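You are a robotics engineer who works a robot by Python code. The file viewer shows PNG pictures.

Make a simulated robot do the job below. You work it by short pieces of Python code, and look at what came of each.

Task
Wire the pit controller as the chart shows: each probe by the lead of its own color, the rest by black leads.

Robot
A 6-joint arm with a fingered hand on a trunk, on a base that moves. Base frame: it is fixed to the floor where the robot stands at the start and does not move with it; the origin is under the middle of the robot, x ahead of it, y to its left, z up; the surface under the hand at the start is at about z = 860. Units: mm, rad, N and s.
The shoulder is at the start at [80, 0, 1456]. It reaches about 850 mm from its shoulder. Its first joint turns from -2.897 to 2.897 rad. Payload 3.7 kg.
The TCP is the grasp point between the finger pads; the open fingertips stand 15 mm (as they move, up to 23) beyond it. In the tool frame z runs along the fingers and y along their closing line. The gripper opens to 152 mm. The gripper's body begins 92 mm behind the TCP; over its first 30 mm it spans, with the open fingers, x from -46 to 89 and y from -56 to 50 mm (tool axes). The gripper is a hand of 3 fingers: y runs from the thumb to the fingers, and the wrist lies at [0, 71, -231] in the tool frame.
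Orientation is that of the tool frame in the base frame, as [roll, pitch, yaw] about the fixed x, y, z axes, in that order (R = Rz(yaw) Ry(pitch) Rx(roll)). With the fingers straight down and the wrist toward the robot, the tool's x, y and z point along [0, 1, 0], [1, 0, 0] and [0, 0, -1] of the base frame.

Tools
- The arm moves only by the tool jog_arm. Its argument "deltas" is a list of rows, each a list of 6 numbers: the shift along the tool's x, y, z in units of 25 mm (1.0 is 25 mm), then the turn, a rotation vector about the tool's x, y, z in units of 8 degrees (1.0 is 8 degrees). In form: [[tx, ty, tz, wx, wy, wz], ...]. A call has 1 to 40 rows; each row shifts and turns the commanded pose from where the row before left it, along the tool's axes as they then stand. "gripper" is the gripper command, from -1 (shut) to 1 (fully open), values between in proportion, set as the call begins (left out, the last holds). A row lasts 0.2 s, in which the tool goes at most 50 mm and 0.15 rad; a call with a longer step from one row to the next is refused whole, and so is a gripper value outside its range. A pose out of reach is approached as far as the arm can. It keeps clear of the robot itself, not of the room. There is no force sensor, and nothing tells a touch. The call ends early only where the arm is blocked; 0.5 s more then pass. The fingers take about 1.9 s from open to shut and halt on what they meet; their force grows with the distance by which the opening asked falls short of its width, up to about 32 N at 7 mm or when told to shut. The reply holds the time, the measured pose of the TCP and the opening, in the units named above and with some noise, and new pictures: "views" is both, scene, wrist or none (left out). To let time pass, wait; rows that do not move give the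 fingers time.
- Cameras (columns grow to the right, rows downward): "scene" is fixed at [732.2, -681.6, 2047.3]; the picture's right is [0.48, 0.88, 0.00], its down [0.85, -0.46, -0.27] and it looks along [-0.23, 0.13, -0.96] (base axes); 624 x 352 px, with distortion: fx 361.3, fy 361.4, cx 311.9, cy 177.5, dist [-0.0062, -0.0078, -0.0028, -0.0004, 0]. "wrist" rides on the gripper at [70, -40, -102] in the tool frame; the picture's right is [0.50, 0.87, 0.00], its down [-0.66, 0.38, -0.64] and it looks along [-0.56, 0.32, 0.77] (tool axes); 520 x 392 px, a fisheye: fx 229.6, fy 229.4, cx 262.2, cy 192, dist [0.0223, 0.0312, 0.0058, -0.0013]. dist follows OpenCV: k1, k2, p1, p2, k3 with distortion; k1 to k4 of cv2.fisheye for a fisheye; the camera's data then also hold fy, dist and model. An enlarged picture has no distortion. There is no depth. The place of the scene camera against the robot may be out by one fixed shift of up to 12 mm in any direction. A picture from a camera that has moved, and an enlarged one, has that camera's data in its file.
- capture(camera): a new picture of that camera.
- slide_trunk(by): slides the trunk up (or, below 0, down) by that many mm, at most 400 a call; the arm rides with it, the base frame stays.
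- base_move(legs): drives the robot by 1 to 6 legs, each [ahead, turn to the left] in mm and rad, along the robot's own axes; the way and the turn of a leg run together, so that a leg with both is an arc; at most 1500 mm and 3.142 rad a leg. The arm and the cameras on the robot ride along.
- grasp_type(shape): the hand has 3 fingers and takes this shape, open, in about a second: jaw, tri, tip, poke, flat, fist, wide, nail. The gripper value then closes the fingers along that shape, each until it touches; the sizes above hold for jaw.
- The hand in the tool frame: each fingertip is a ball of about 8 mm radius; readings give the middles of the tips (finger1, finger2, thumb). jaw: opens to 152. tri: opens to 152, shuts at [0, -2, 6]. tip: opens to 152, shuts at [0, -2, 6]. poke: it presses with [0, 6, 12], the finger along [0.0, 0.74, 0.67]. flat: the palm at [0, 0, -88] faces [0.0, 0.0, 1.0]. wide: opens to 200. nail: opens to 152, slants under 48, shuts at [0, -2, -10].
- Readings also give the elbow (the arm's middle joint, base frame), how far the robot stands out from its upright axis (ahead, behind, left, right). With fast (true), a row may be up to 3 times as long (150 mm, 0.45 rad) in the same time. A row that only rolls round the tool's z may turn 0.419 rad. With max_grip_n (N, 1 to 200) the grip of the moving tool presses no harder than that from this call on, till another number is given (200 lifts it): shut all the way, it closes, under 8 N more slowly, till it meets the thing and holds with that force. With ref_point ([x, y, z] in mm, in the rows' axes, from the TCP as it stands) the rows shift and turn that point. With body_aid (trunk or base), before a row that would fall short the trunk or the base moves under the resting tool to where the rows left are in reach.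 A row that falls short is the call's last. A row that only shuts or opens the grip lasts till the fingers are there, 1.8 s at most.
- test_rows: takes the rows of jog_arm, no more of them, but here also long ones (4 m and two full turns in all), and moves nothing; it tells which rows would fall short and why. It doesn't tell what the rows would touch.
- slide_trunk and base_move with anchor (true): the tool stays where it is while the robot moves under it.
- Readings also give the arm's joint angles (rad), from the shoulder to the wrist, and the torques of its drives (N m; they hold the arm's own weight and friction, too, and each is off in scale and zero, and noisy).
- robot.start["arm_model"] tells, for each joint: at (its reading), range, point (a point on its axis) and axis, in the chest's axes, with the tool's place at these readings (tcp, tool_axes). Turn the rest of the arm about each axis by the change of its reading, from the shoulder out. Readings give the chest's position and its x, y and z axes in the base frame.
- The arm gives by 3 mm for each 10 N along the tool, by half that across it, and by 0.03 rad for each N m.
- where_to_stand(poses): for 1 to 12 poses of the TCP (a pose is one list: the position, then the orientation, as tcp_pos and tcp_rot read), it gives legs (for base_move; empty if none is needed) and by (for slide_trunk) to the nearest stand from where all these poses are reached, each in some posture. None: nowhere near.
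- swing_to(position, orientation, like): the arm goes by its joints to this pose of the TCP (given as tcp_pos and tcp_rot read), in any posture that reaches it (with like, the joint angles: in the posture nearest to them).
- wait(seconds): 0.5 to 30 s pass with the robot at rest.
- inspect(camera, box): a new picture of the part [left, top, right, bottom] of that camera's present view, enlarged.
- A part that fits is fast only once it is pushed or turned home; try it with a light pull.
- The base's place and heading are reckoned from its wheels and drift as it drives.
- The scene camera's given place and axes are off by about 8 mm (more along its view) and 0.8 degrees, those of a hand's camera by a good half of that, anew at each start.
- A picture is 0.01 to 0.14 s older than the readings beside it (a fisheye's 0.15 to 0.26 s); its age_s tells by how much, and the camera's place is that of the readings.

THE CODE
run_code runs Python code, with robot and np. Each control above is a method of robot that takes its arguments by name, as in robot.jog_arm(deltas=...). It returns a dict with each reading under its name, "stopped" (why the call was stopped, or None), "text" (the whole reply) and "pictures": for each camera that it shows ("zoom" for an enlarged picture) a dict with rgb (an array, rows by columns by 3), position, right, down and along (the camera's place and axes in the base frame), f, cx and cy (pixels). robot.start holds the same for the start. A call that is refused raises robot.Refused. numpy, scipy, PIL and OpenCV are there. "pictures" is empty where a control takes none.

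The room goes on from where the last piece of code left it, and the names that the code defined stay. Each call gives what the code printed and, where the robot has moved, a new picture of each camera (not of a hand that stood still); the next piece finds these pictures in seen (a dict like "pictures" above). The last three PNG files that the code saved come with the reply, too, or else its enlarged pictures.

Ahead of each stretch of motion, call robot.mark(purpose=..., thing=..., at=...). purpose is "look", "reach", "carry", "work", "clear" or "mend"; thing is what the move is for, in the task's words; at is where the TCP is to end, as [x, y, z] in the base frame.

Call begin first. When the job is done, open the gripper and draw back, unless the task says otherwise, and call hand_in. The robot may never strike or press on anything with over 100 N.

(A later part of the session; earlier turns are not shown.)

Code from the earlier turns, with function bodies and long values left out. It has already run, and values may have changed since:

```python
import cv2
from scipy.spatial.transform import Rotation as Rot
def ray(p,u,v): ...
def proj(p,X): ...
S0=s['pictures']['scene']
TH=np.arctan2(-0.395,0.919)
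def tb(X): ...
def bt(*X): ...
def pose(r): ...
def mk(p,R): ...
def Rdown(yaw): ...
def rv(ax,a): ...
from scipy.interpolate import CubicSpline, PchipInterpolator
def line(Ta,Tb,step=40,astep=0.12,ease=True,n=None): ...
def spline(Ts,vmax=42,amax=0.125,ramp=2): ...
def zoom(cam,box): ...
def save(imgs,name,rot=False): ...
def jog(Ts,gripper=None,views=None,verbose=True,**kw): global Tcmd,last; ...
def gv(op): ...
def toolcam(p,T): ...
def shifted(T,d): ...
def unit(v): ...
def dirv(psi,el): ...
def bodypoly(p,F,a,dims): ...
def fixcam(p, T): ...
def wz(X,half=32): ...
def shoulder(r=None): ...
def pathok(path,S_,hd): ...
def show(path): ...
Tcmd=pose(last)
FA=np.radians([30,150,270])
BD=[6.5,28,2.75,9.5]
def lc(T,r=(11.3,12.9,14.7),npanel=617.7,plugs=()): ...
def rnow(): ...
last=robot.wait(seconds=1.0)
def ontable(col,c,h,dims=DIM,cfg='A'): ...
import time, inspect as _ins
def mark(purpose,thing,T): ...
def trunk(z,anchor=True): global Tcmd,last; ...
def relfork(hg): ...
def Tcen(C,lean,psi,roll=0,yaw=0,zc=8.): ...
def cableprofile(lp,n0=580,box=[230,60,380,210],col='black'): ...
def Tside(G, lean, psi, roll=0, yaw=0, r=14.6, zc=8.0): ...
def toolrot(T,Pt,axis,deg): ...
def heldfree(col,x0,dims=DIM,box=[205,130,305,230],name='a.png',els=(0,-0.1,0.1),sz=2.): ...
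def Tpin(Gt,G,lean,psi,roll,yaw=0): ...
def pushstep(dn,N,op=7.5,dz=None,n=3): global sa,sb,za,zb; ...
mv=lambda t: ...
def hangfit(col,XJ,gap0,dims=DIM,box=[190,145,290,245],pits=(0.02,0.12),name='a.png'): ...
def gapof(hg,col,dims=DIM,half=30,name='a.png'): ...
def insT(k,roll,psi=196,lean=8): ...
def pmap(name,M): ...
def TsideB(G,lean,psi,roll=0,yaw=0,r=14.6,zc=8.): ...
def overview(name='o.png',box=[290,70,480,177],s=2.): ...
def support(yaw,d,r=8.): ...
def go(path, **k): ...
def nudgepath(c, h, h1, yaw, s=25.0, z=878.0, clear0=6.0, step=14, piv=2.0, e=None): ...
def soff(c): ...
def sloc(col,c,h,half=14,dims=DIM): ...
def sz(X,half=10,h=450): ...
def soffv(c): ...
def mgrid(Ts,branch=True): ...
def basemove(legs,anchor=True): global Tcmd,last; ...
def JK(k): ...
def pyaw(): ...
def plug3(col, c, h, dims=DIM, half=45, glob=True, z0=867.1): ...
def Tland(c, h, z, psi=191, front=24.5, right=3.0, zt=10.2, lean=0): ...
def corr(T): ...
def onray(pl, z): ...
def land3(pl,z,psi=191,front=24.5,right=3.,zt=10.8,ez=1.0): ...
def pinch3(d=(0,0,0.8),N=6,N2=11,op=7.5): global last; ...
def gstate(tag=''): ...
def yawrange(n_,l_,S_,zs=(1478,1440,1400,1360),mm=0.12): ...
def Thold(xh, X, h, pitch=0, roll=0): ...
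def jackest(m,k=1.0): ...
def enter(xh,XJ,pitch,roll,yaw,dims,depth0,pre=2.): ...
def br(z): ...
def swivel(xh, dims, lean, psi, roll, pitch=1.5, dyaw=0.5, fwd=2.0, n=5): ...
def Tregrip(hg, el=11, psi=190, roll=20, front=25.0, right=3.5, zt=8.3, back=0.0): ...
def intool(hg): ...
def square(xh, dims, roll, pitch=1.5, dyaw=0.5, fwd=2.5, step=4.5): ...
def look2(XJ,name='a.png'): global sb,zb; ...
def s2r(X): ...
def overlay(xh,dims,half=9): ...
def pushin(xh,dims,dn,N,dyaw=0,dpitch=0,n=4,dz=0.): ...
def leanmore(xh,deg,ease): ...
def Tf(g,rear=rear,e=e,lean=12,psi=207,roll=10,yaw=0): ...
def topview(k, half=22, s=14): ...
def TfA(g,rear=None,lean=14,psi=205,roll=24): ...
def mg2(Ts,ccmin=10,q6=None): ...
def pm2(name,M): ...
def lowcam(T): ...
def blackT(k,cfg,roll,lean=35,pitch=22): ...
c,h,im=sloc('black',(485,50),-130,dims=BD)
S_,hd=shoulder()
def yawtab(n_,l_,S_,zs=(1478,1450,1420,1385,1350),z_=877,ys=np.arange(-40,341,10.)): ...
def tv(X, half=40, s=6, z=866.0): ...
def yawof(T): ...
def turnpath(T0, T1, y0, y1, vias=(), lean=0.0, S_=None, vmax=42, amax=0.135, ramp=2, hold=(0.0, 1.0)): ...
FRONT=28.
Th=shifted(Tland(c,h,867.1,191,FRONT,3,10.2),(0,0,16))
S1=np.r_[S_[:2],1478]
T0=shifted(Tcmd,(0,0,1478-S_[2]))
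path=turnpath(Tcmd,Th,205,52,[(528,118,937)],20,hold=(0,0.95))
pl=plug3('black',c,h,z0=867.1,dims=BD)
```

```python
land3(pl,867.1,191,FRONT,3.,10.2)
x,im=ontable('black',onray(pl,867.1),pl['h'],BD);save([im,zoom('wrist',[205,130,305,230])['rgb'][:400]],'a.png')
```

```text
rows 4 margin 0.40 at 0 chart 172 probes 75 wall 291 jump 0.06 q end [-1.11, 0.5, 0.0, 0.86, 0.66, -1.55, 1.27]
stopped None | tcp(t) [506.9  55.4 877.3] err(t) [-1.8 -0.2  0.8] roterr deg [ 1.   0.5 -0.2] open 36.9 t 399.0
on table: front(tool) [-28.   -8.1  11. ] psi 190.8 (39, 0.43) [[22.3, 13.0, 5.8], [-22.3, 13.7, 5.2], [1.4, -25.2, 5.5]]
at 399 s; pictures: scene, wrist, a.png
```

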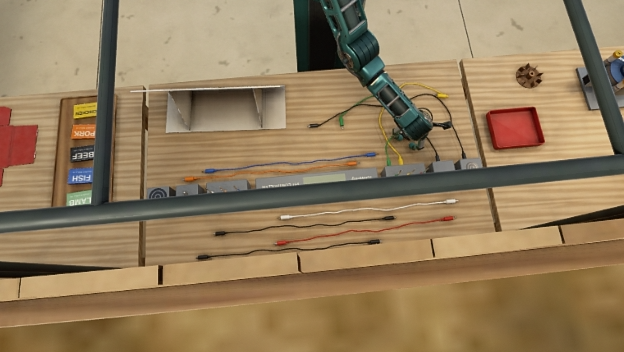

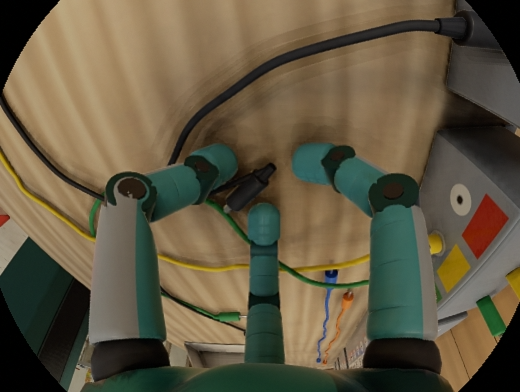

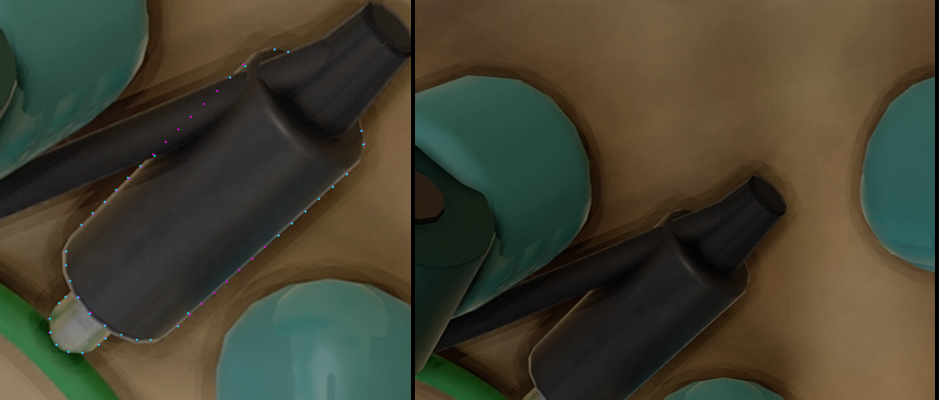

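```python
a_=dirv(np.radians(pl['h']),0)
pinch3(d=a_*1.2+[0,0,-0.4],N=6)
x0=np.r_[dirv(np.radians(191),0)*28+dirv(np.radians(281),0)*3+[0,0,10],np.radians(191),0.]
xh=heldfree('black',x0,BD)
```

```text
light 16.9 [[11.0, 5.9, 4.1], [-10.9, 6.0, 5.1], [0.2, -15.9, 7.1]] [12.5 12.4 15.9] 877.9
 try [-6.4 -5.1 10.2] [190.7   0.5] (22, 0.33)
 try [-7.3 -4.5 11.9] [193.8  -3.7] (20, 0.36)
 try [-6.4 -5.1 10.2] [190.6   0.6] (22, 0.34)
grip point [-6.4 -5.1 10.2] front [-26.1  -8.8  10.4] psi 190.7 el 0.5 (22, 0.33)
at 400 s; pictures: scene, wrist, a.png
```

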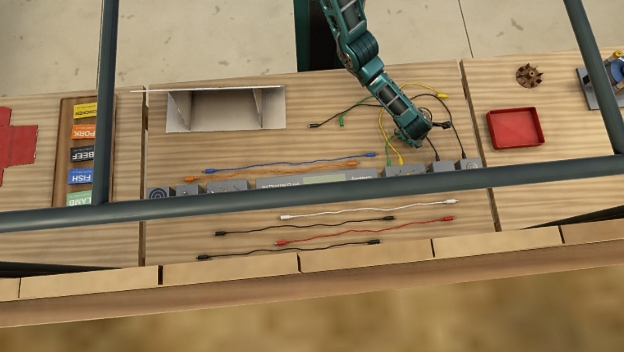

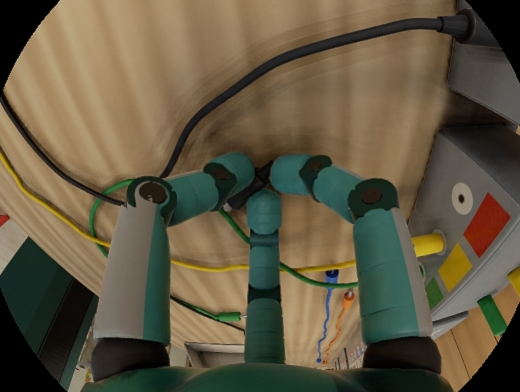

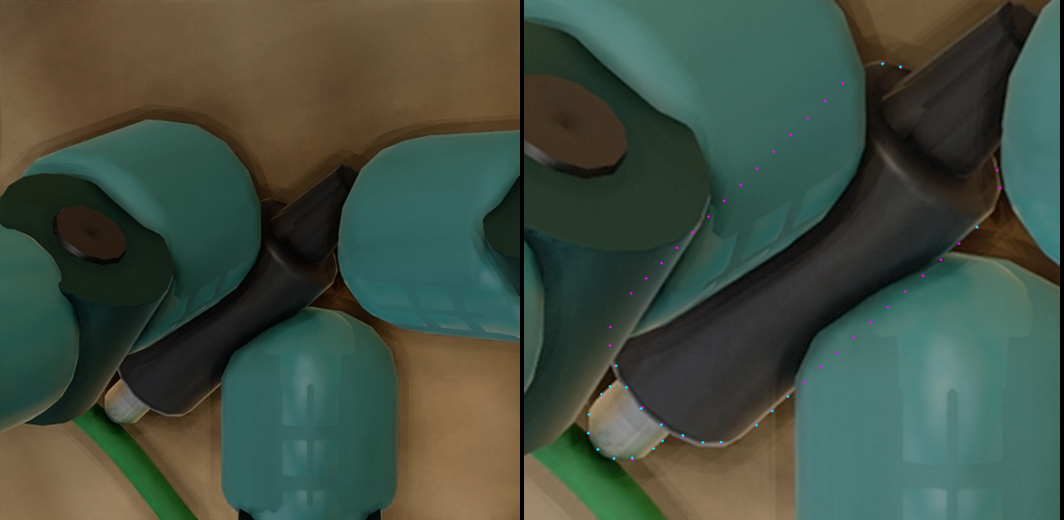

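```python
XA_=JK('A')
mark('carry','black ALARM lead, free plug',Thold(xh,XA_+[-20,0,0],0,5,15))
path=[shifted(Tcmd,(0,0,z)) for z in(0,3,9,18,30)]
jog(path,gripper=gv(7.5),max_grip_n=8);gstate()
xh=heldfree('black',xh,BD)
```

```text
stopped None | tcp(t) [505.9  54.5 906.2] err(t) [-1.9 -0.3  0.1] roterr deg [ 1.   0.5 -0.2] open 13.0 t 401.6
 open 13.0 tips [[8.4, 4.5, 1.7], [-6.2, 3.7, 3.1], [0.6, -9.5, 3.6]] d23 14.9 z 906.2 err 0.1
 try [-5.1 -6.1 10.8] [192.6   0.6] (3, 0.28)
 try [-5.  -6.6 11. ] [193.2  -5.2] (3, 0.38)
 try [-5.1 -4.8 10.5] [193.9   4.1] (2, 0.0)
grip point [-5.1 -6.1 10.8] front [-24.6 -10.4  11. ] psi 192.6 el 0.6 (3, 0.28)
at 402 s; pictures: scene, wrist, a.png
```

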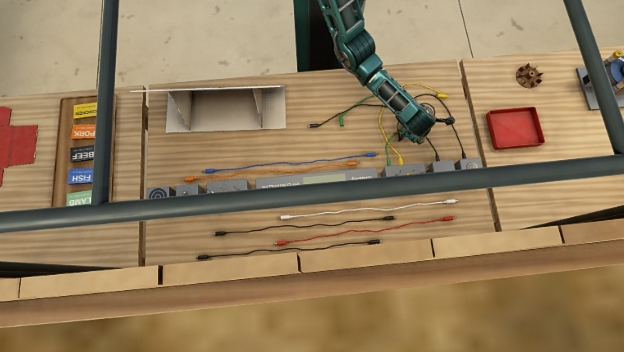

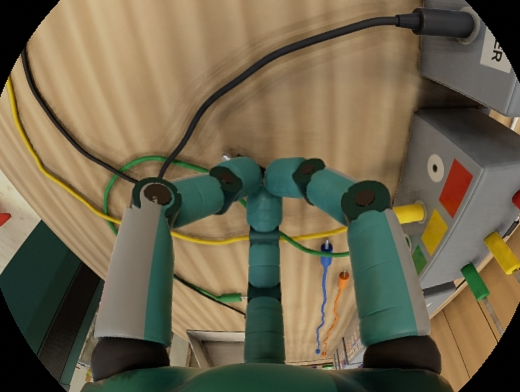

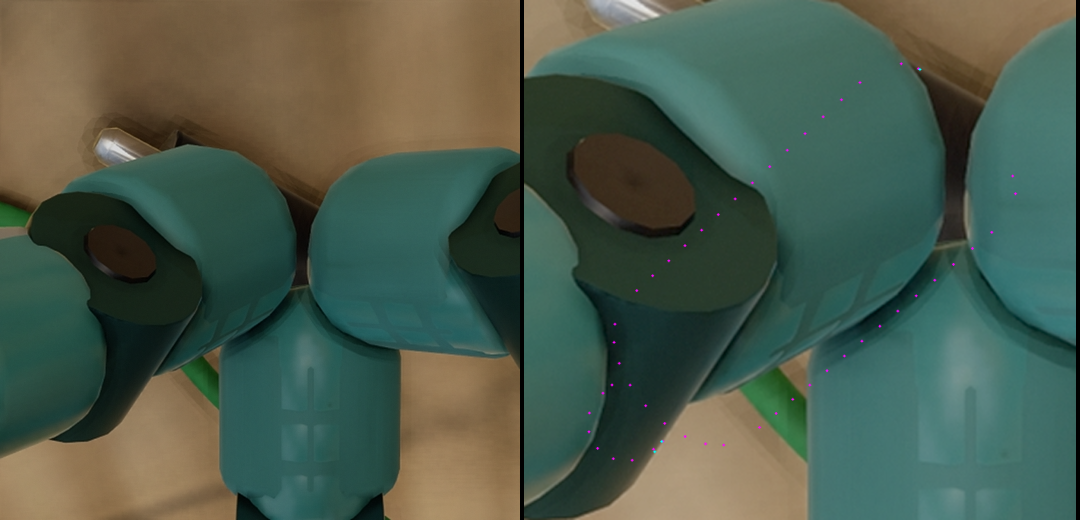

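```python
save([tv((490,45),50,5),br(zoom('wrist',[190,120,320,250]))[:500]],'a.png');gstate()
```

```text
open 13.0 tips [[8.4, 4.5, 1.7], [-6.2, 3.7, 3.1], [0.6, -9.5, 3.6]] d23 14.9 z 906.2 err 0.1
at 402 s; pictures: a.png
```

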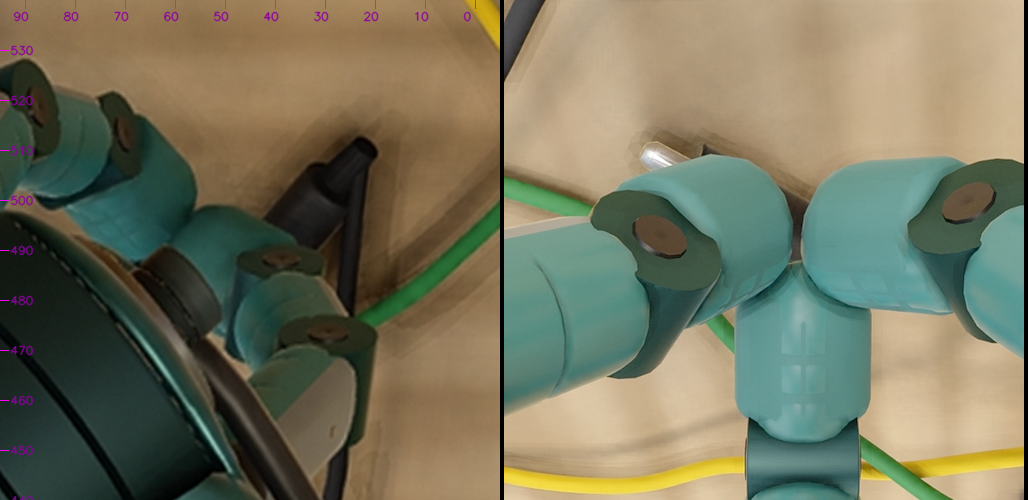

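```python
c0=np.array([494.5,42.]);h0=140.
Th=shifted(Tland(c0,h0+180,867.1,71,24.5,3,10.2),(0,0,17));print(yawof(Th))
mark('mend','black ALARM lead, free plug',shifted(Th,(0,0,-17)))
path=spline([Tcmd,corr(Th)],vmax=14,ramp=1);assert show(path)
jog(path,gripper=gv(28),max_grip_n=8)
pl=plug3('black',c0,h0,z0=867.1,dims=BD);save([pl['im'],br(zoom('wrist',[190,120,320,250]))[60:460]],'a.png')
```

```text
(np.float64(30.99999999999998), array([0., 0., 0.]))
rows 4 margin 0.37 at 0 chart 154 probes 98 wall 298 jump 0.11 q end [-1.13, 0.32, 0.0, 1.23, 0.67, -1.46, 1.68]
stopped None | tcp(t) [488.4  51.1 894.7] err(t) [-1.9 -0.3  0.5] roterr deg [0.8 0.6 0. ] open 29.0 t 402.8
black (485.8,47.2,865.6) h 145.2 | in tool: front 13.9 right -4.6 z 29.1 psi 245.9 (25, 0.97)
at 403 s; pictures: scene, wrist, a.png
```

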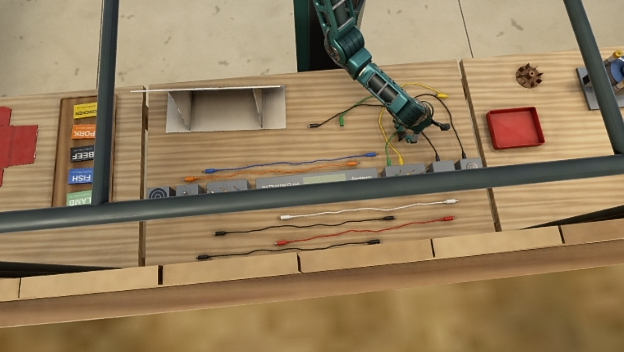

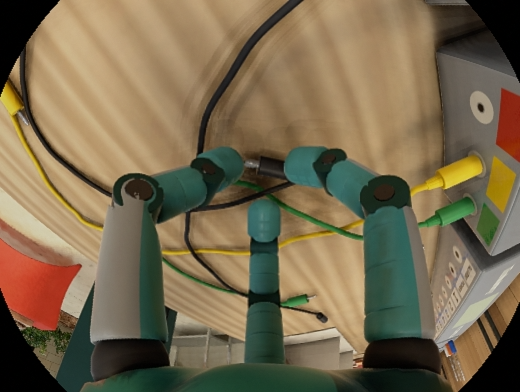

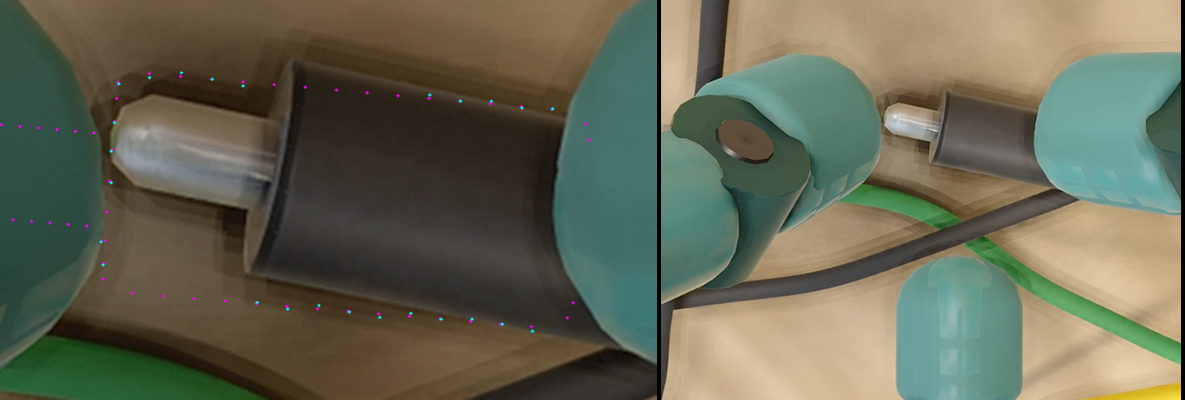

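```python
def wtop(X,Ts=(),half=40,s=6,z=864.,zh=60):
    # top view from the hand camera, with the fingertips' spots for (pose, tip radius) pairs
    X=np.array([X[0],X[1],z],float);p=wz(X,zh);pc=fixcam(p,pose(last))
    g=np.arange(half,-half,-1./s);N_,L_=np.meshgrid(g,g,indexing='ij');P=X+N_[...,None]*[1.,0,0]+L_[...,None]*[0,1.,0]
    uv=proj(pc,bt(P.reshape(-1,3))).reshape(len(g),len(g),2).astype(np.float32);im=cv2.remap(br(p),uv[...,0],uv[...,1],cv2.INTER_CUBIC)
    for (T,r),col in zip(Ts,[(255,255,0),(0,255,255),(255,0,255)]):
        for a in FA:
            Q=tb(T[:3,:3]@np.array([r*np.cos(a),r*np.sin(a),8])+T[:3,3]);cv2.circle(im,(int((X[1]+half-Q[1])*s),int((X[0]+half-Q[0])*s)),int(8*s),col,1,cv2.LINE_AA)
    for n_ in np.arange(np.ceil((X[0]-half)/10)*10,X[0]+half,10):
        y=int((X[0]+half-n_)*s);cv2.line(im,(0,y),(8,y),(255,0,255),1);cv2.putText(im,'%d'%n_,(10,y+4),0,0.38,(255,255,255),1,cv2.LINE_AA)
    for l_ in np.arange(np.ceil((X[1]-half)/10)*10,X[1]+half,10):
        x=int((X[1]+half-l_)*s);cv2.line(im,(x,0),(x,8),(255,0,255),1);cv2.putText(im,'%d'%l_,(x-12,20),0,0.38,(255,255,255),1,cv2.LINE_AA)
    return im
pl=plug3('black',(494,41.5),144,z0=867.1,dims=BD,glob=False)
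cc_=onray(pl,867.1);Tl=Tland(cc_,pl['h']+180,867.1,71,23.5,3,10.2)
save([pl['im'],wtop(cc_,[(Tl,21.5),(Tl,15)])],'a.png')
```

```text
black (493.6,41.1,864.9) h 137.2 | in tool: front 3.4 right -3.7 z 29.8 psi 253.9 (42, 0.22)
at 403 s; pictures: a.png
```

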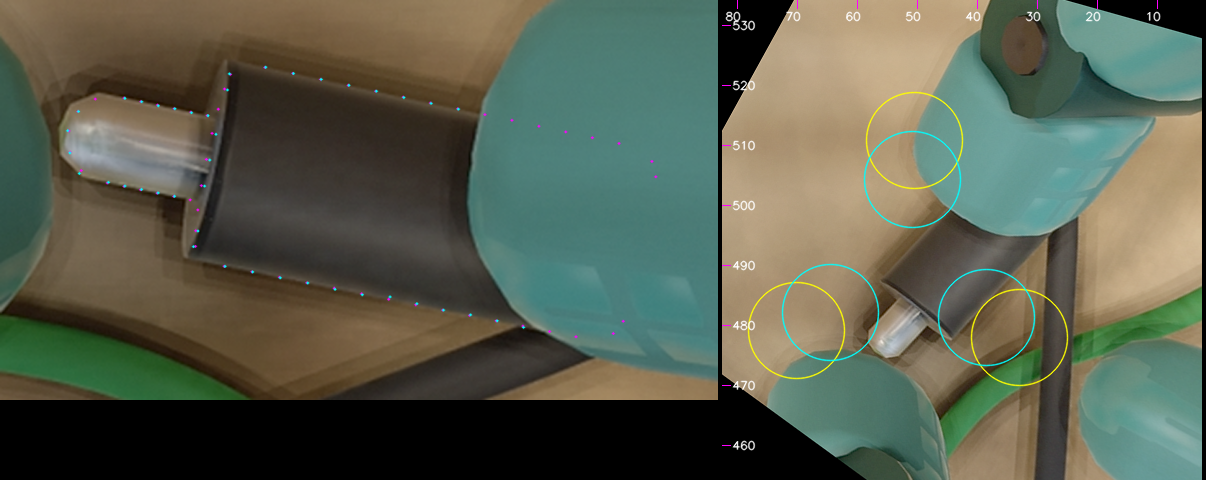

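```python
plr=dict(pl);plr['h']=pl['h']+180
land3(plr,867.1,71,23.0,8.5,9.9)
save([wtop(cc_,[],30,7,z=866,zh=50)],'a.png');gstate()
```

```text
rows 4 margin 0.59 at 0 chart 155 probes 104 wall 327 jump 0.04 q end [-1.13, 0.34, 0.0, 1.13, 0.68, -1.36, 1.67]
stopped None | tcp(t) [494.5  55.1 877.8] err(t) [-0.7 -0.1  1.3] roterr deg [1.  0.7 0. ] open 29.0 t 404.1
 open 29.0 tips [[19.1, 11.0, 6.1], [-19.2, 11.2, 6.1], [-0.2, -22.5, 6.6]] d23 38.7 z 877.8 err 1.3
at 404 s; pictures: scene, wrist, a.png
```

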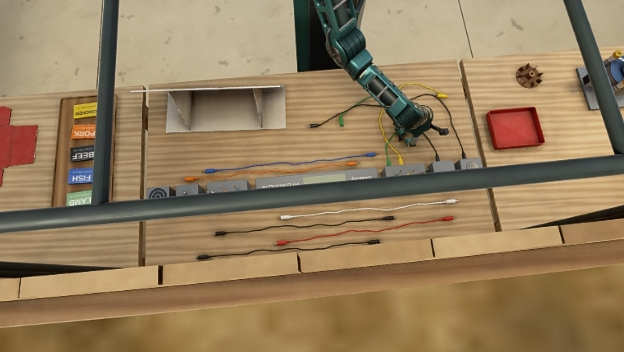

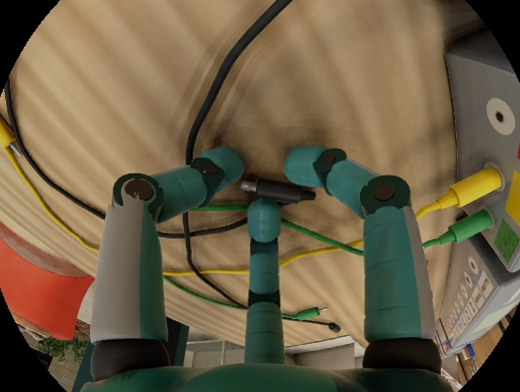

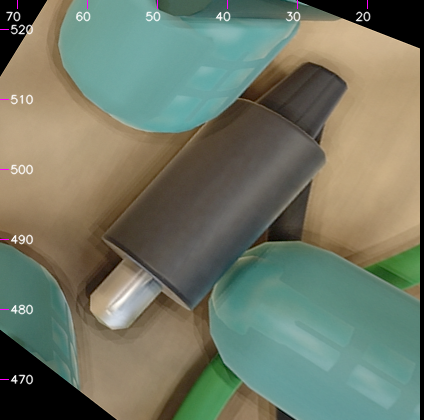

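```python
pl=plug3('black',cc_,pl['h'],z0=867.1,dims=BD,glob=False)
lt_=dirv(np.radians(pl['h']+90),0)
pinch3(d=lt_*2.0+[0,0,-0.5],N=6)
i1=br(zoom('wrist',[220,135,320,235]))
jog([shifted(Tcmd,(0,0,z)) for z in(0,3,9,18)],gripper=gv(7.5),max_grip_n=7);gstate()
save([i1,br(zoom('wrist',[220,135,320,235]))],'a.png')
```

```text
black (495.6,42.9,866.4) h 137.4 | in tool: front 4.9 right -8.2 z 11.4 psi 250.8 (44, 0.13)
light 14.9 [[12.1, 6.7, 5.0], [-12.8, 8.2, 6.4], [-0.1, -13.9, 4.6]] [13.8 15.2 13.9] 875.2
stopped None | tcp(t) [490.9  54.9 894.2] err(t) [-3.   1.2  0.2] roterr deg [1.  0.6 0. ] open 12.1 t 406.2
 open 12.1 tips [[11.1, 6.1, 4.8], [-10.8, 6.2, 5.2], [0.0, -9.7, 3.8]] d23 19.3 z 894.2 err 0.2
at 406 s; pictures: scene, wrist, a.png
```

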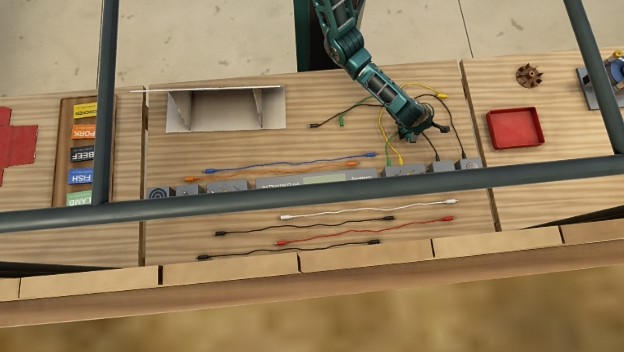

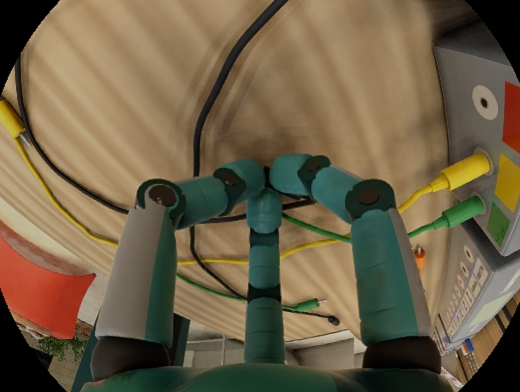

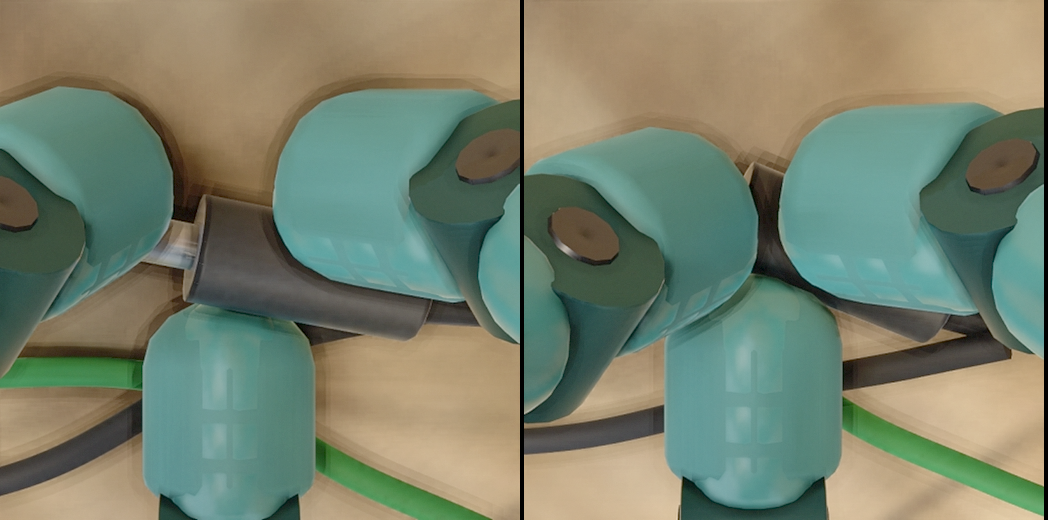

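```python
save([br(zoom('wrist',[235,145,325,235])),sz(tb(pose(last)[:3,3])+[0,0,-12],12,520)],'a.png')
T=pose(last);p=zoom('wrist',[220,135,320,235]);pt=toolcam(fixcam(p,T),T)
for uv in[(1010-524,345),(945-524,325),(765-524,168)]:
    d_=ray(pt,*uv);o=pt['position'];print([ (o+d_*(z-o[2])/d_[2]).round(1) for z in(10,18,27)])
```

```text
[array([ 0.8, 36.2, 10. ]), array([-4.3, 42. , 18. ]), array([-9.9, 48.6, 27. ])]
[array([-0.6, 27. , 10. ]), array([-5.8, 32.1, 18. ]), array([-11.5,  37.9,  27. ])]
[array([ 8.2, -4.5, 10. ]), array([ 3.7, -1.7, 18. ]), array([-1.3,  1.5, 27. ])]
at 406 s; pictures: a.png
```

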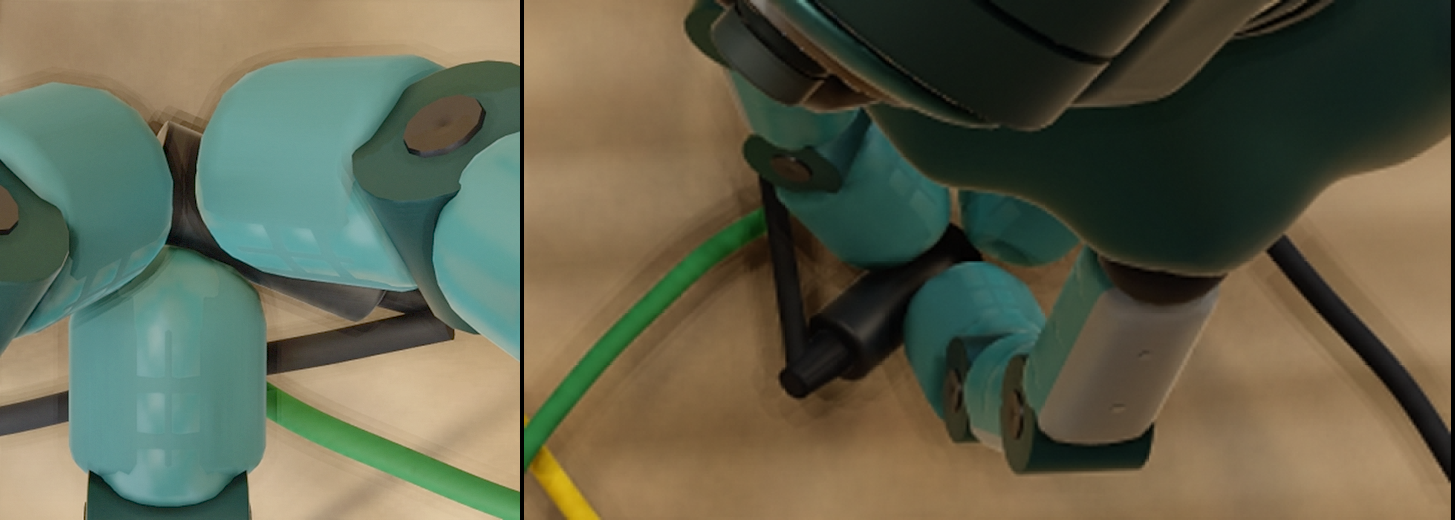

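```python
T=pose(last);Hg=np.array([-7.,45.,22.]);H0=tb(T[:3,:3]@Hg+T[:3,3]);print(H0)
Hg=np.array([-4.,38.,0.]);H0=tb(Tcmd[:3,:3]@Hg+Tcmd[:3,3]);H1=np.array([503.,36.,0]);print(H0)
y0=yawof(Tcmd)[0];y1=y0+238;S_,hd=shoulder();Ts=[]
for t in np.linspace(0,1,49):
    s=np.clip((t-0.02)/0.94,0,1);y=y0+(y1-y0)*s;R=Rdown(TH+np.radians(y));H=H0*(1-s)+H1*s
    p=H-tb(R@Hg);p[2]=np.interp(t,[0,0.12,0.75,0.94,1],[894,910,910,890,881.5]);az=np.arctan2(p[1]-S_[1],p[0]-S_[0])
    ln=22*np.exp(-((y-140)/55.)**2)*np.sin(np.pi*s)**0.5
    Ts.append(mk(bt(p),rv(bt(np.sin(az),-np.cos(az),0),np.radians(ln))@R))
Ts[0]=Tcmd.copy();path=spline(Ts,amax=0.135,ramp=2);print(show(path),np.array([lc(T,r=(13,13,13),plugs=(9,-31)) for T in path]).min(0),tb(path[-1][:3,3]))
```

```text
[506.   12.1 872. ]
[508.3  18.3 894.6]
rows 34 margin -0.05 at 12 chart 146 probes 58 wall 301 jump 0.13 q end [-1.29, 0.29, 0.0, 1.22, -0.61, -1.13, -2.05]
False [14.5  7.3  6.3 25.8] [540.7  29.5 881.5]
at 406 s; pictures: none, as the robot has not moved
```

```python
Ts=[]
for t in np.linspace(0,1,49):
    s=np.clip((t-0.02)/0.94,0,1);y=y0+(y1-y0)*s;R=Rdown(TH+np.radians(y));H=H0*(1-s)+H1*s
    p=H-tb(R@Hg);p[2]=np.interp(t,[0,0.12,0.75,0.94,1],[894,907,909,890,881.5]);az=np.arctan2(p[1]-S_[1],p[0]-S_[0])
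    p[:2]+=14*np.sin(np.pi*s)*np.array([np.cos(az),np.sin(az)])*np.exp(-((y-125)/60.)**2)
    ln=28*np.exp(-((y-128)/62.)**2)*np.sin(np.pi*s)**0.4
    Ts.append(mk(bt(p),rv(bt(np.sin(az),-np.cos(az),0),np.radians(ln))@R))
Ts[0]=Tcmd.copy();path=spline(Ts,amax=0.135,ramp=2);ok=show(path);print(np.array([lc(T,r=(13,13,13),plugs=(9,-31)) for T in path]).min(0))
assert ok
mark('mend','black ALARM lead, free plug',path[-1])
jog(path,gripper=gv(7.5),max_grip_n=7);gstate()
save([br(zoom('wrist',[215,130,335,250])),tv((515,35),50,5.2)],'a.png')
```

```text
rows 35 margin 0.03 at 19 chart 141 probes 58 wall 301 jump 0.13 q end [-1.29, 0.29, 0.0, 1.22, -0.61, -1.13, -2.05]
[14.5  7.3  6.3 25.4]
stopped None | tcp(t) [539.   28.6 883.1] err(t) [-1.6 -0.9  1.6] roterr deg [ 0.8  0.7 -0.1] open 11.4 t 413.6
 open 11.4 tips [[11.1, 6.1, 4.8], [-9.0, 4.9, 4.5], [-0.3, -7.3, 2.9]] d23 15.1 z 883.1 err 1.6
at 414 s; pictures: scene, wrist, a.png
```

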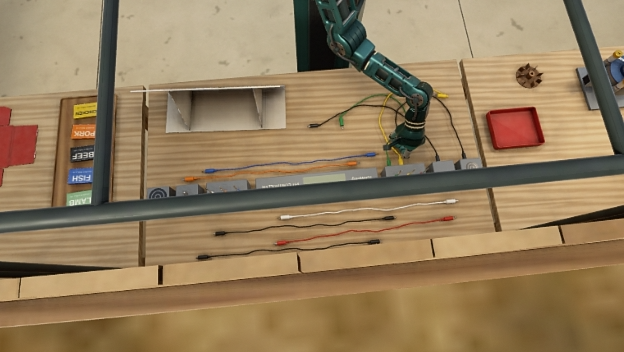

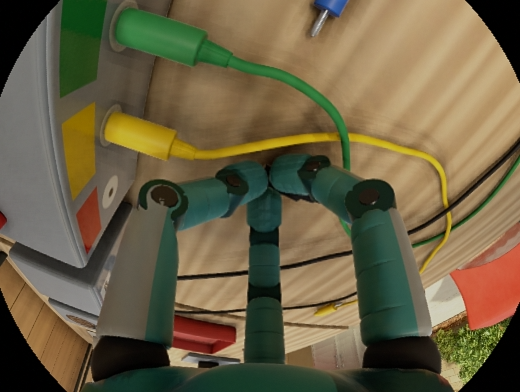

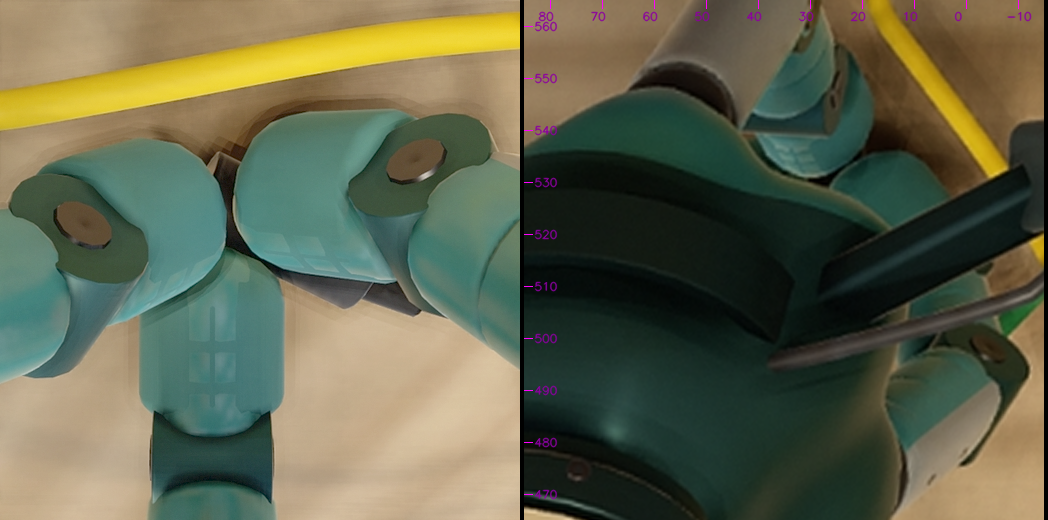

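```python
Td=shifted(Tcmd,(0,0,-3.5))
jog([Td],gripper=gv(7.5),verbose=False)
jog([Td.copy(),Td.copy()],gripper=gv(30),verbose=False)
c0=np.array([526.,34.]);h0=-1.
Th=shifted(Tland(c0,h0,867.1,191,27,3,10.2),(1,1,15))
mark('reach','black ALARM lead, free plug',shifted(Th,(0,0,-16)))
path=[shifted(Td,(0,0,7))]+spline([shifted(Td,(0,0,7)),shifted(Td,(-2,0,15)),Th],amax=0.135,ramp=1);assert show(path)
jog(path,gripper=gv(33))
save([wtop(c0,[],50,5,z=866,zh=70),tv(c0,50,5)],'a.png')
```

```text
rows 13 margin 0.18 at 12 chart 170 probes 58 wall 301 jump 0.13 q end [-1.34, 0.6, 0.0, 0.75, -0.51, -1.83, -0.84]
stopped None | tcp(t) [512.9  38.4 893.3] err(t) [-1.1  0.1  1. ] roterr deg [ 0.8  0.4 -0.4] open 31.5 t 418.5
at 418 s; pictures: scene, wrist, a.png
```

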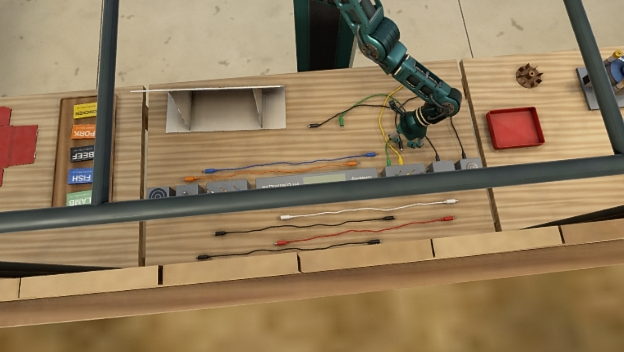

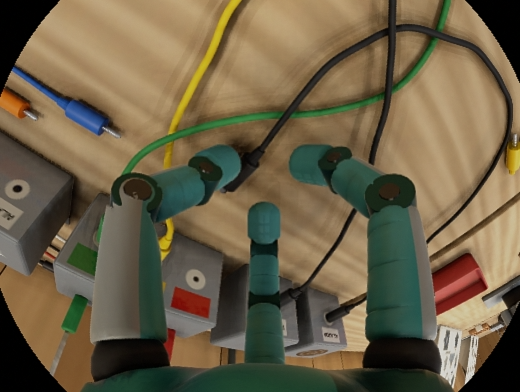

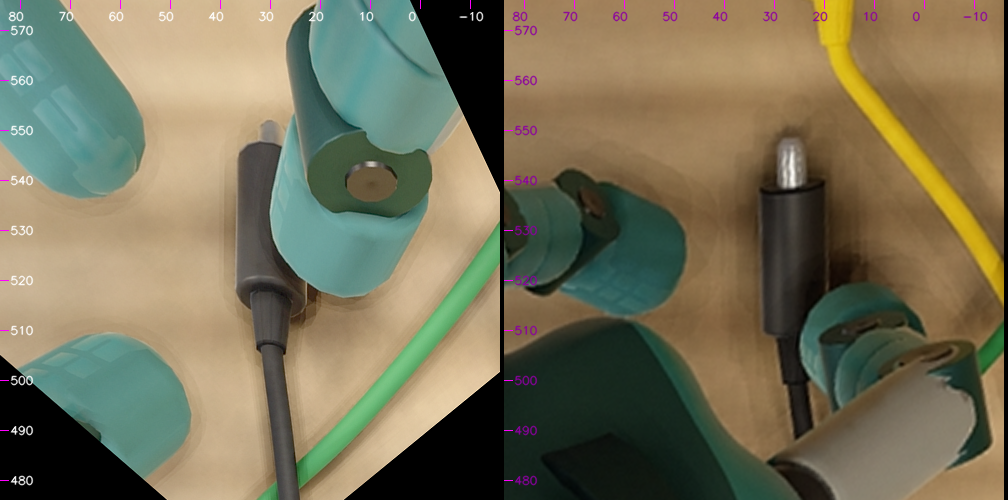

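```python
pl=plug3('black',(529,30),0,z0=867.1,dims=BD,glob=False)
def land4(pl,z=867.1,psi=191,front=24.5,right=3.,zt=10.2,op=None):
    Tl=corr(Tland(onray(pl,z),pl['h'],z,psi,front,right,zt))
    path=line(Tcmd,shifted(Tl,(0,0,6)),step=12,astep=0.1)+[shifted(Tl,(0,0,1.5)),Tl];assert show(path)
    jog(path,gripper=None if op is None else gv(op))
i0=pl['im'];land4(pl,front=27.3,right=3,zt=9.9,op=29)
pl=plug3('black',onray(pl,867.1),pl['h'],z0=867.1,dims=BD,glob=False);save([i0,pl['im']],'a.png')
```

```text
black (529.7,29.8,865.5) h -0.6 | in tool: front 31.0 right 8.8 z 27.5 psi 190.2 (30, 0.31)
rows 4 margin 0.20 at 0 chart 236 probes 94 wall 337 jump 0.04 q end [-1.34, 0.62, 0.0, 0.63, -0.52, -1.74, -0.81]
stopped None | tcp(t) [515.   32.7 876.7] err(t) [-1.5  0.6  0.7] roterr deg [ 0.9  0.5 -0.3] open 29.1 t 419.7
black (527.9,28.7,867.6) h -1.5 | in tool: front 27.0 right 3.8 z 9.1 psi 192.0 (32, 0.62)
at 420 s; pictures: scene, wrist, a.png
```

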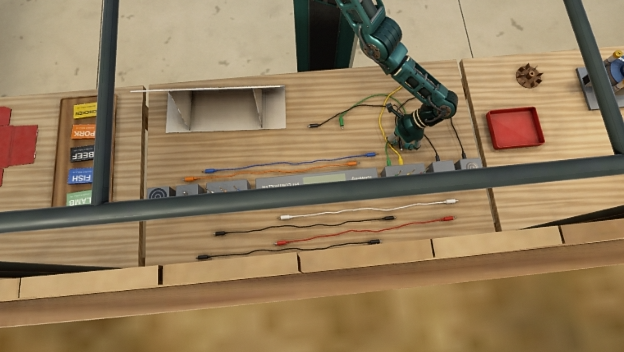

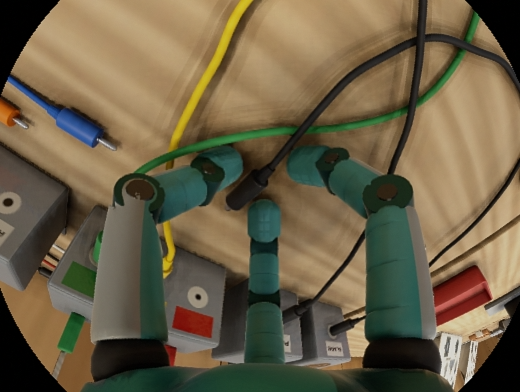

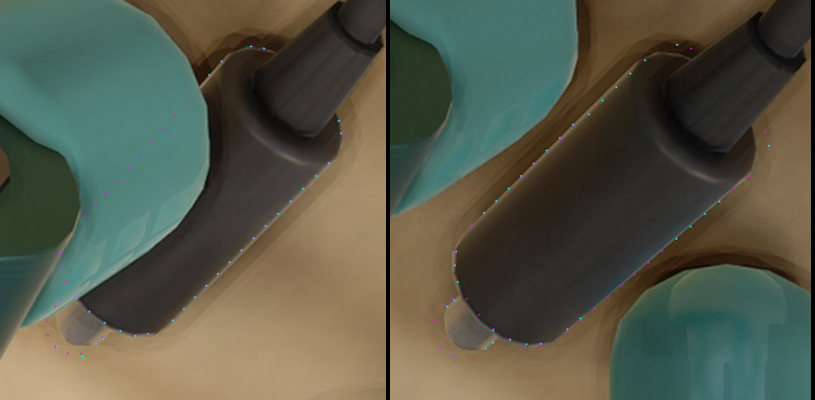

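```python
pinch3(d=(0.3,-0.3,0.4),N=6)
xh=heldfree('black',x0,BD,name='a.png',els=(0,))
jog([shifted(Tcmd,(0,0,z)) for z in(0,2,6,12)],gripper=gv(7.5),max_grip_n=7);gstate()
xh=heldfree('black',xh,BD,name='b.png')
```

```text
light 12.5 [[7.4, 5.1, 2.3], [-8.7, 5.7, 4.2], [0.4, -11.7, 5.7]] [ 9.  10.4 11.7] 876.6
 try [-8.6 -6.2 10.2] [192.5   0.7] (7, 0.5)
grip point [-8.6 -6.2 10.2] front [-28.2 -10.5  10.5] psi 192.5 el 0.7 (7, 0.5)
stopped None | tcp(t) [515.3  32.  889.3] err(t) [-1.6  0.1  0.9] roterr deg [ 0.9  0.5 -0.3] open 11.0 t 424.6
 open 11.0 tips [[7.8, 5.6, 4.4], [-7.5, 4.5, 4.2], [0.1, -12.9, 4.7]] d23 19.0 z 889.3 err 0.9
 try [-9.9 -6.1  9.8] [190.3  -1.3] (1, 0.0)
 try [-8.7 -7.  10.2] [187.7  -9.4] (7, 0.13)
 try [-8.2 -7.8 11.1] [195.    8.4] (4, 0.25)
grip point [-8.7 -7.  10.2] front [-28.3  -9.7   7. ] psi 187.7 el -9.4 (7, 0.13)
at 425 s; pictures: scene, wrist, a.png, b.png
```

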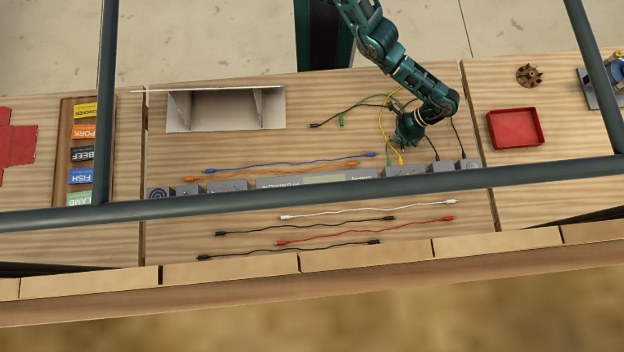

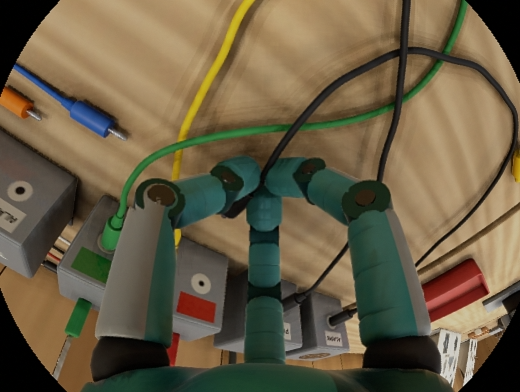

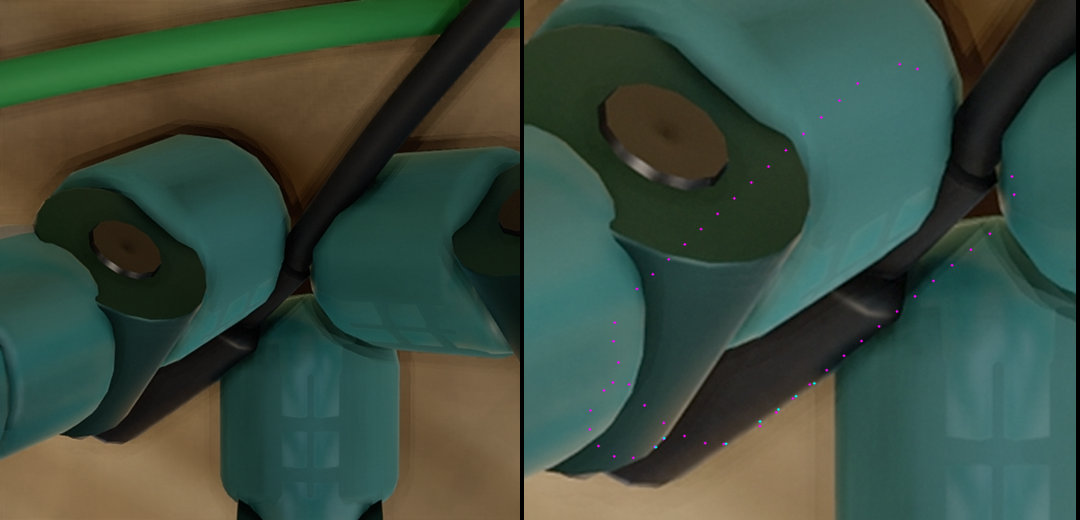

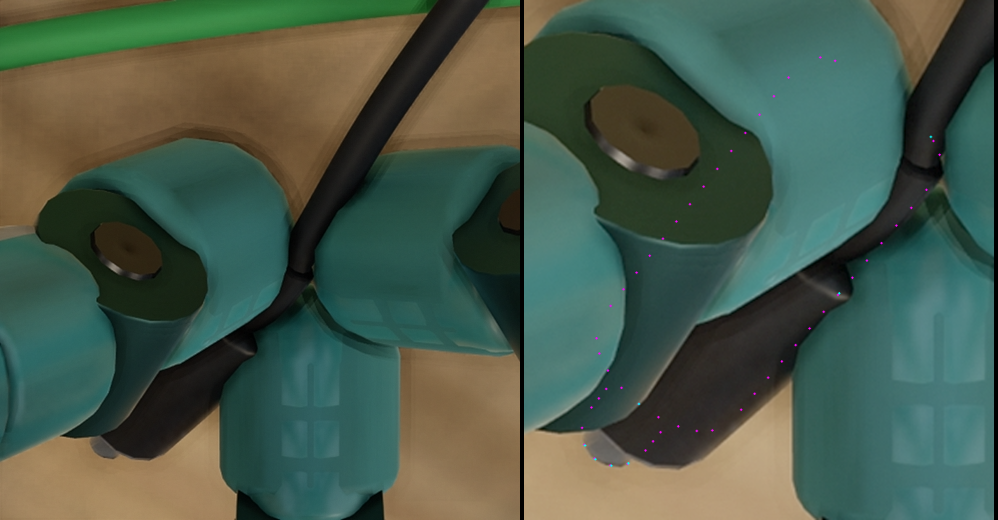

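```python
x0b=np.r_[dirv(np.radians(196),0)*37+dirv(np.radians(286),0)*2+[0,0,18],np.radians(196),np.radians(18)]
xh=heldfree('black',x0b,BD,box=[205,150,295,240],els=(0,-0.15,0.15),sz=3.)
save([tv((530,30),40,6)],'b.png')
```

```text
try [-15.8  -8.1  13.1] [193.1  17.8] (4, 0.11)
 try [-14.9  -8.3  13.9] [195.   8.] (3, 0.21)
 try [-16.   -7.6  13. ] [193.2  26.5] (1, 0.0)
grip point [-15.8  -8.1  13.1] front [-34.4 -12.4  19.2] psi 193.1 el 17.8 (4, 0.11)
at 432 s; pictures: a.png, b.png
```

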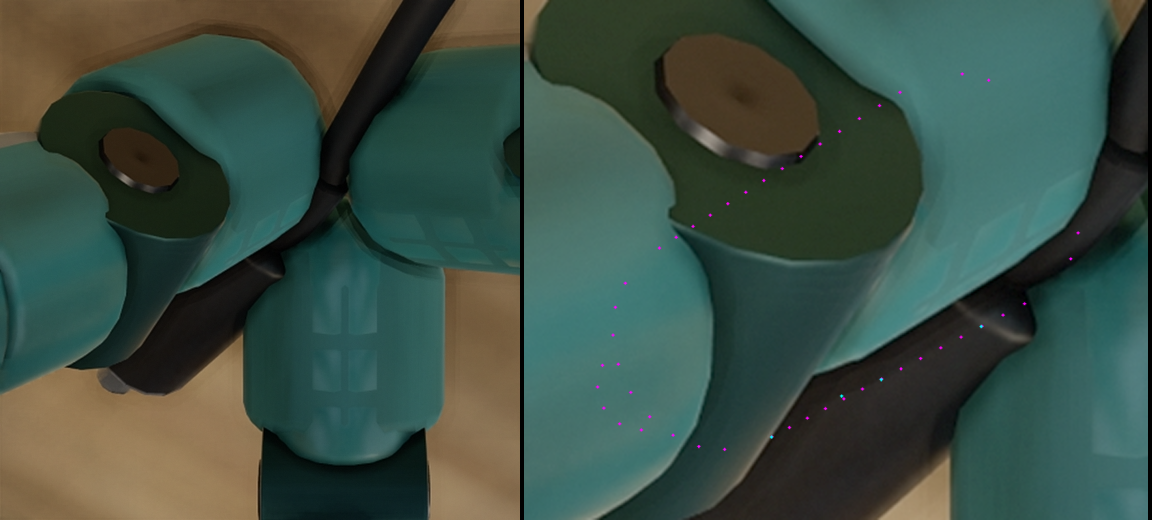

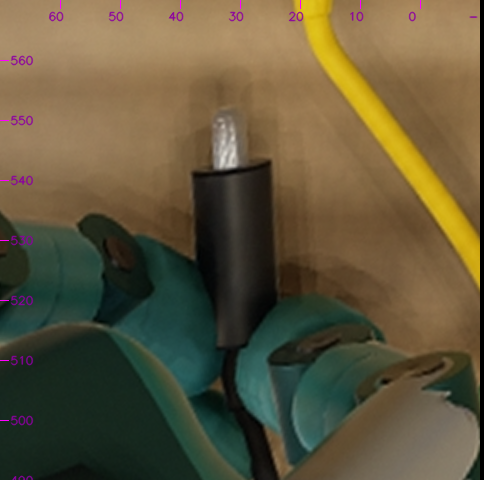

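```python
T=pose(last);p=zoom('wrist',[205,150,295,240]);pc=fixcam(p,T);pt=toolcam(pc,T)
def bodyov(p,pt,x,dims,k=1):
    im=br(p).copy();b,rl,pn=bodypoly(pt,x[:3],dirv(*x[3:5]),dims)
    for P_ in(b,rl,pn): cv2.polylines(im,[np.round(np.array(P_)*16).astype(np.int32).reshape(-1,1,2)],True,(255,0,255),1,cv2.LINE_AA,4)
    return im
Cs=tb(S0['position'])+np.r_[soff((530,30)),0]
def tri(uv,Xs,off=(4,2.7,0)):
    o1=tb(pc['position']);d1=tb(ray(pc,*uv));o2=np.array(Xs,float)+off;d2=unit(o2-Cs)
    t=np.linalg.lstsq(np.c_[d1,-d2],o2-o1,rcond=None)[0];A_=o1+d1*t[0];B_=o2+d2*t[1];return (A_+B_)/2,np.linalg.norm(A_-B_)
P1,e1=tri((113,380),(549.5,31.8,866));print(P1,e1,T[:3,:3].T@(bt(P1)-T[:3,3]))
P2,e2=tri((337,188),(503,31,866));print(P2,e2,T[:3,:3].T@(bt(P2)-T[:3,3]))
ims=[]
for ps,el,fr,rt,z in[(186,15,36,3,18),(186,0,36,3,10),(190,25,35,1,22)]:
    x_=np.r_[dirv(np.radians(ps),0)*fr+dirv(np.radians(ps+90),0)*rt+[0,0,z],np.radians(ps),np.radians(el)];ims.append(bodyov(p,pt,x_,BD))
save(ims,'a.png')
```

```text
[557.8  30.6 879.1] 0.05674804250580528 [-41.6  -9.2  10.2]
[514.1  28.2 885.9] 0.9276064853131649 [ 1.8 -3.5  3.4]
at 435 s; pictures: a.png
```

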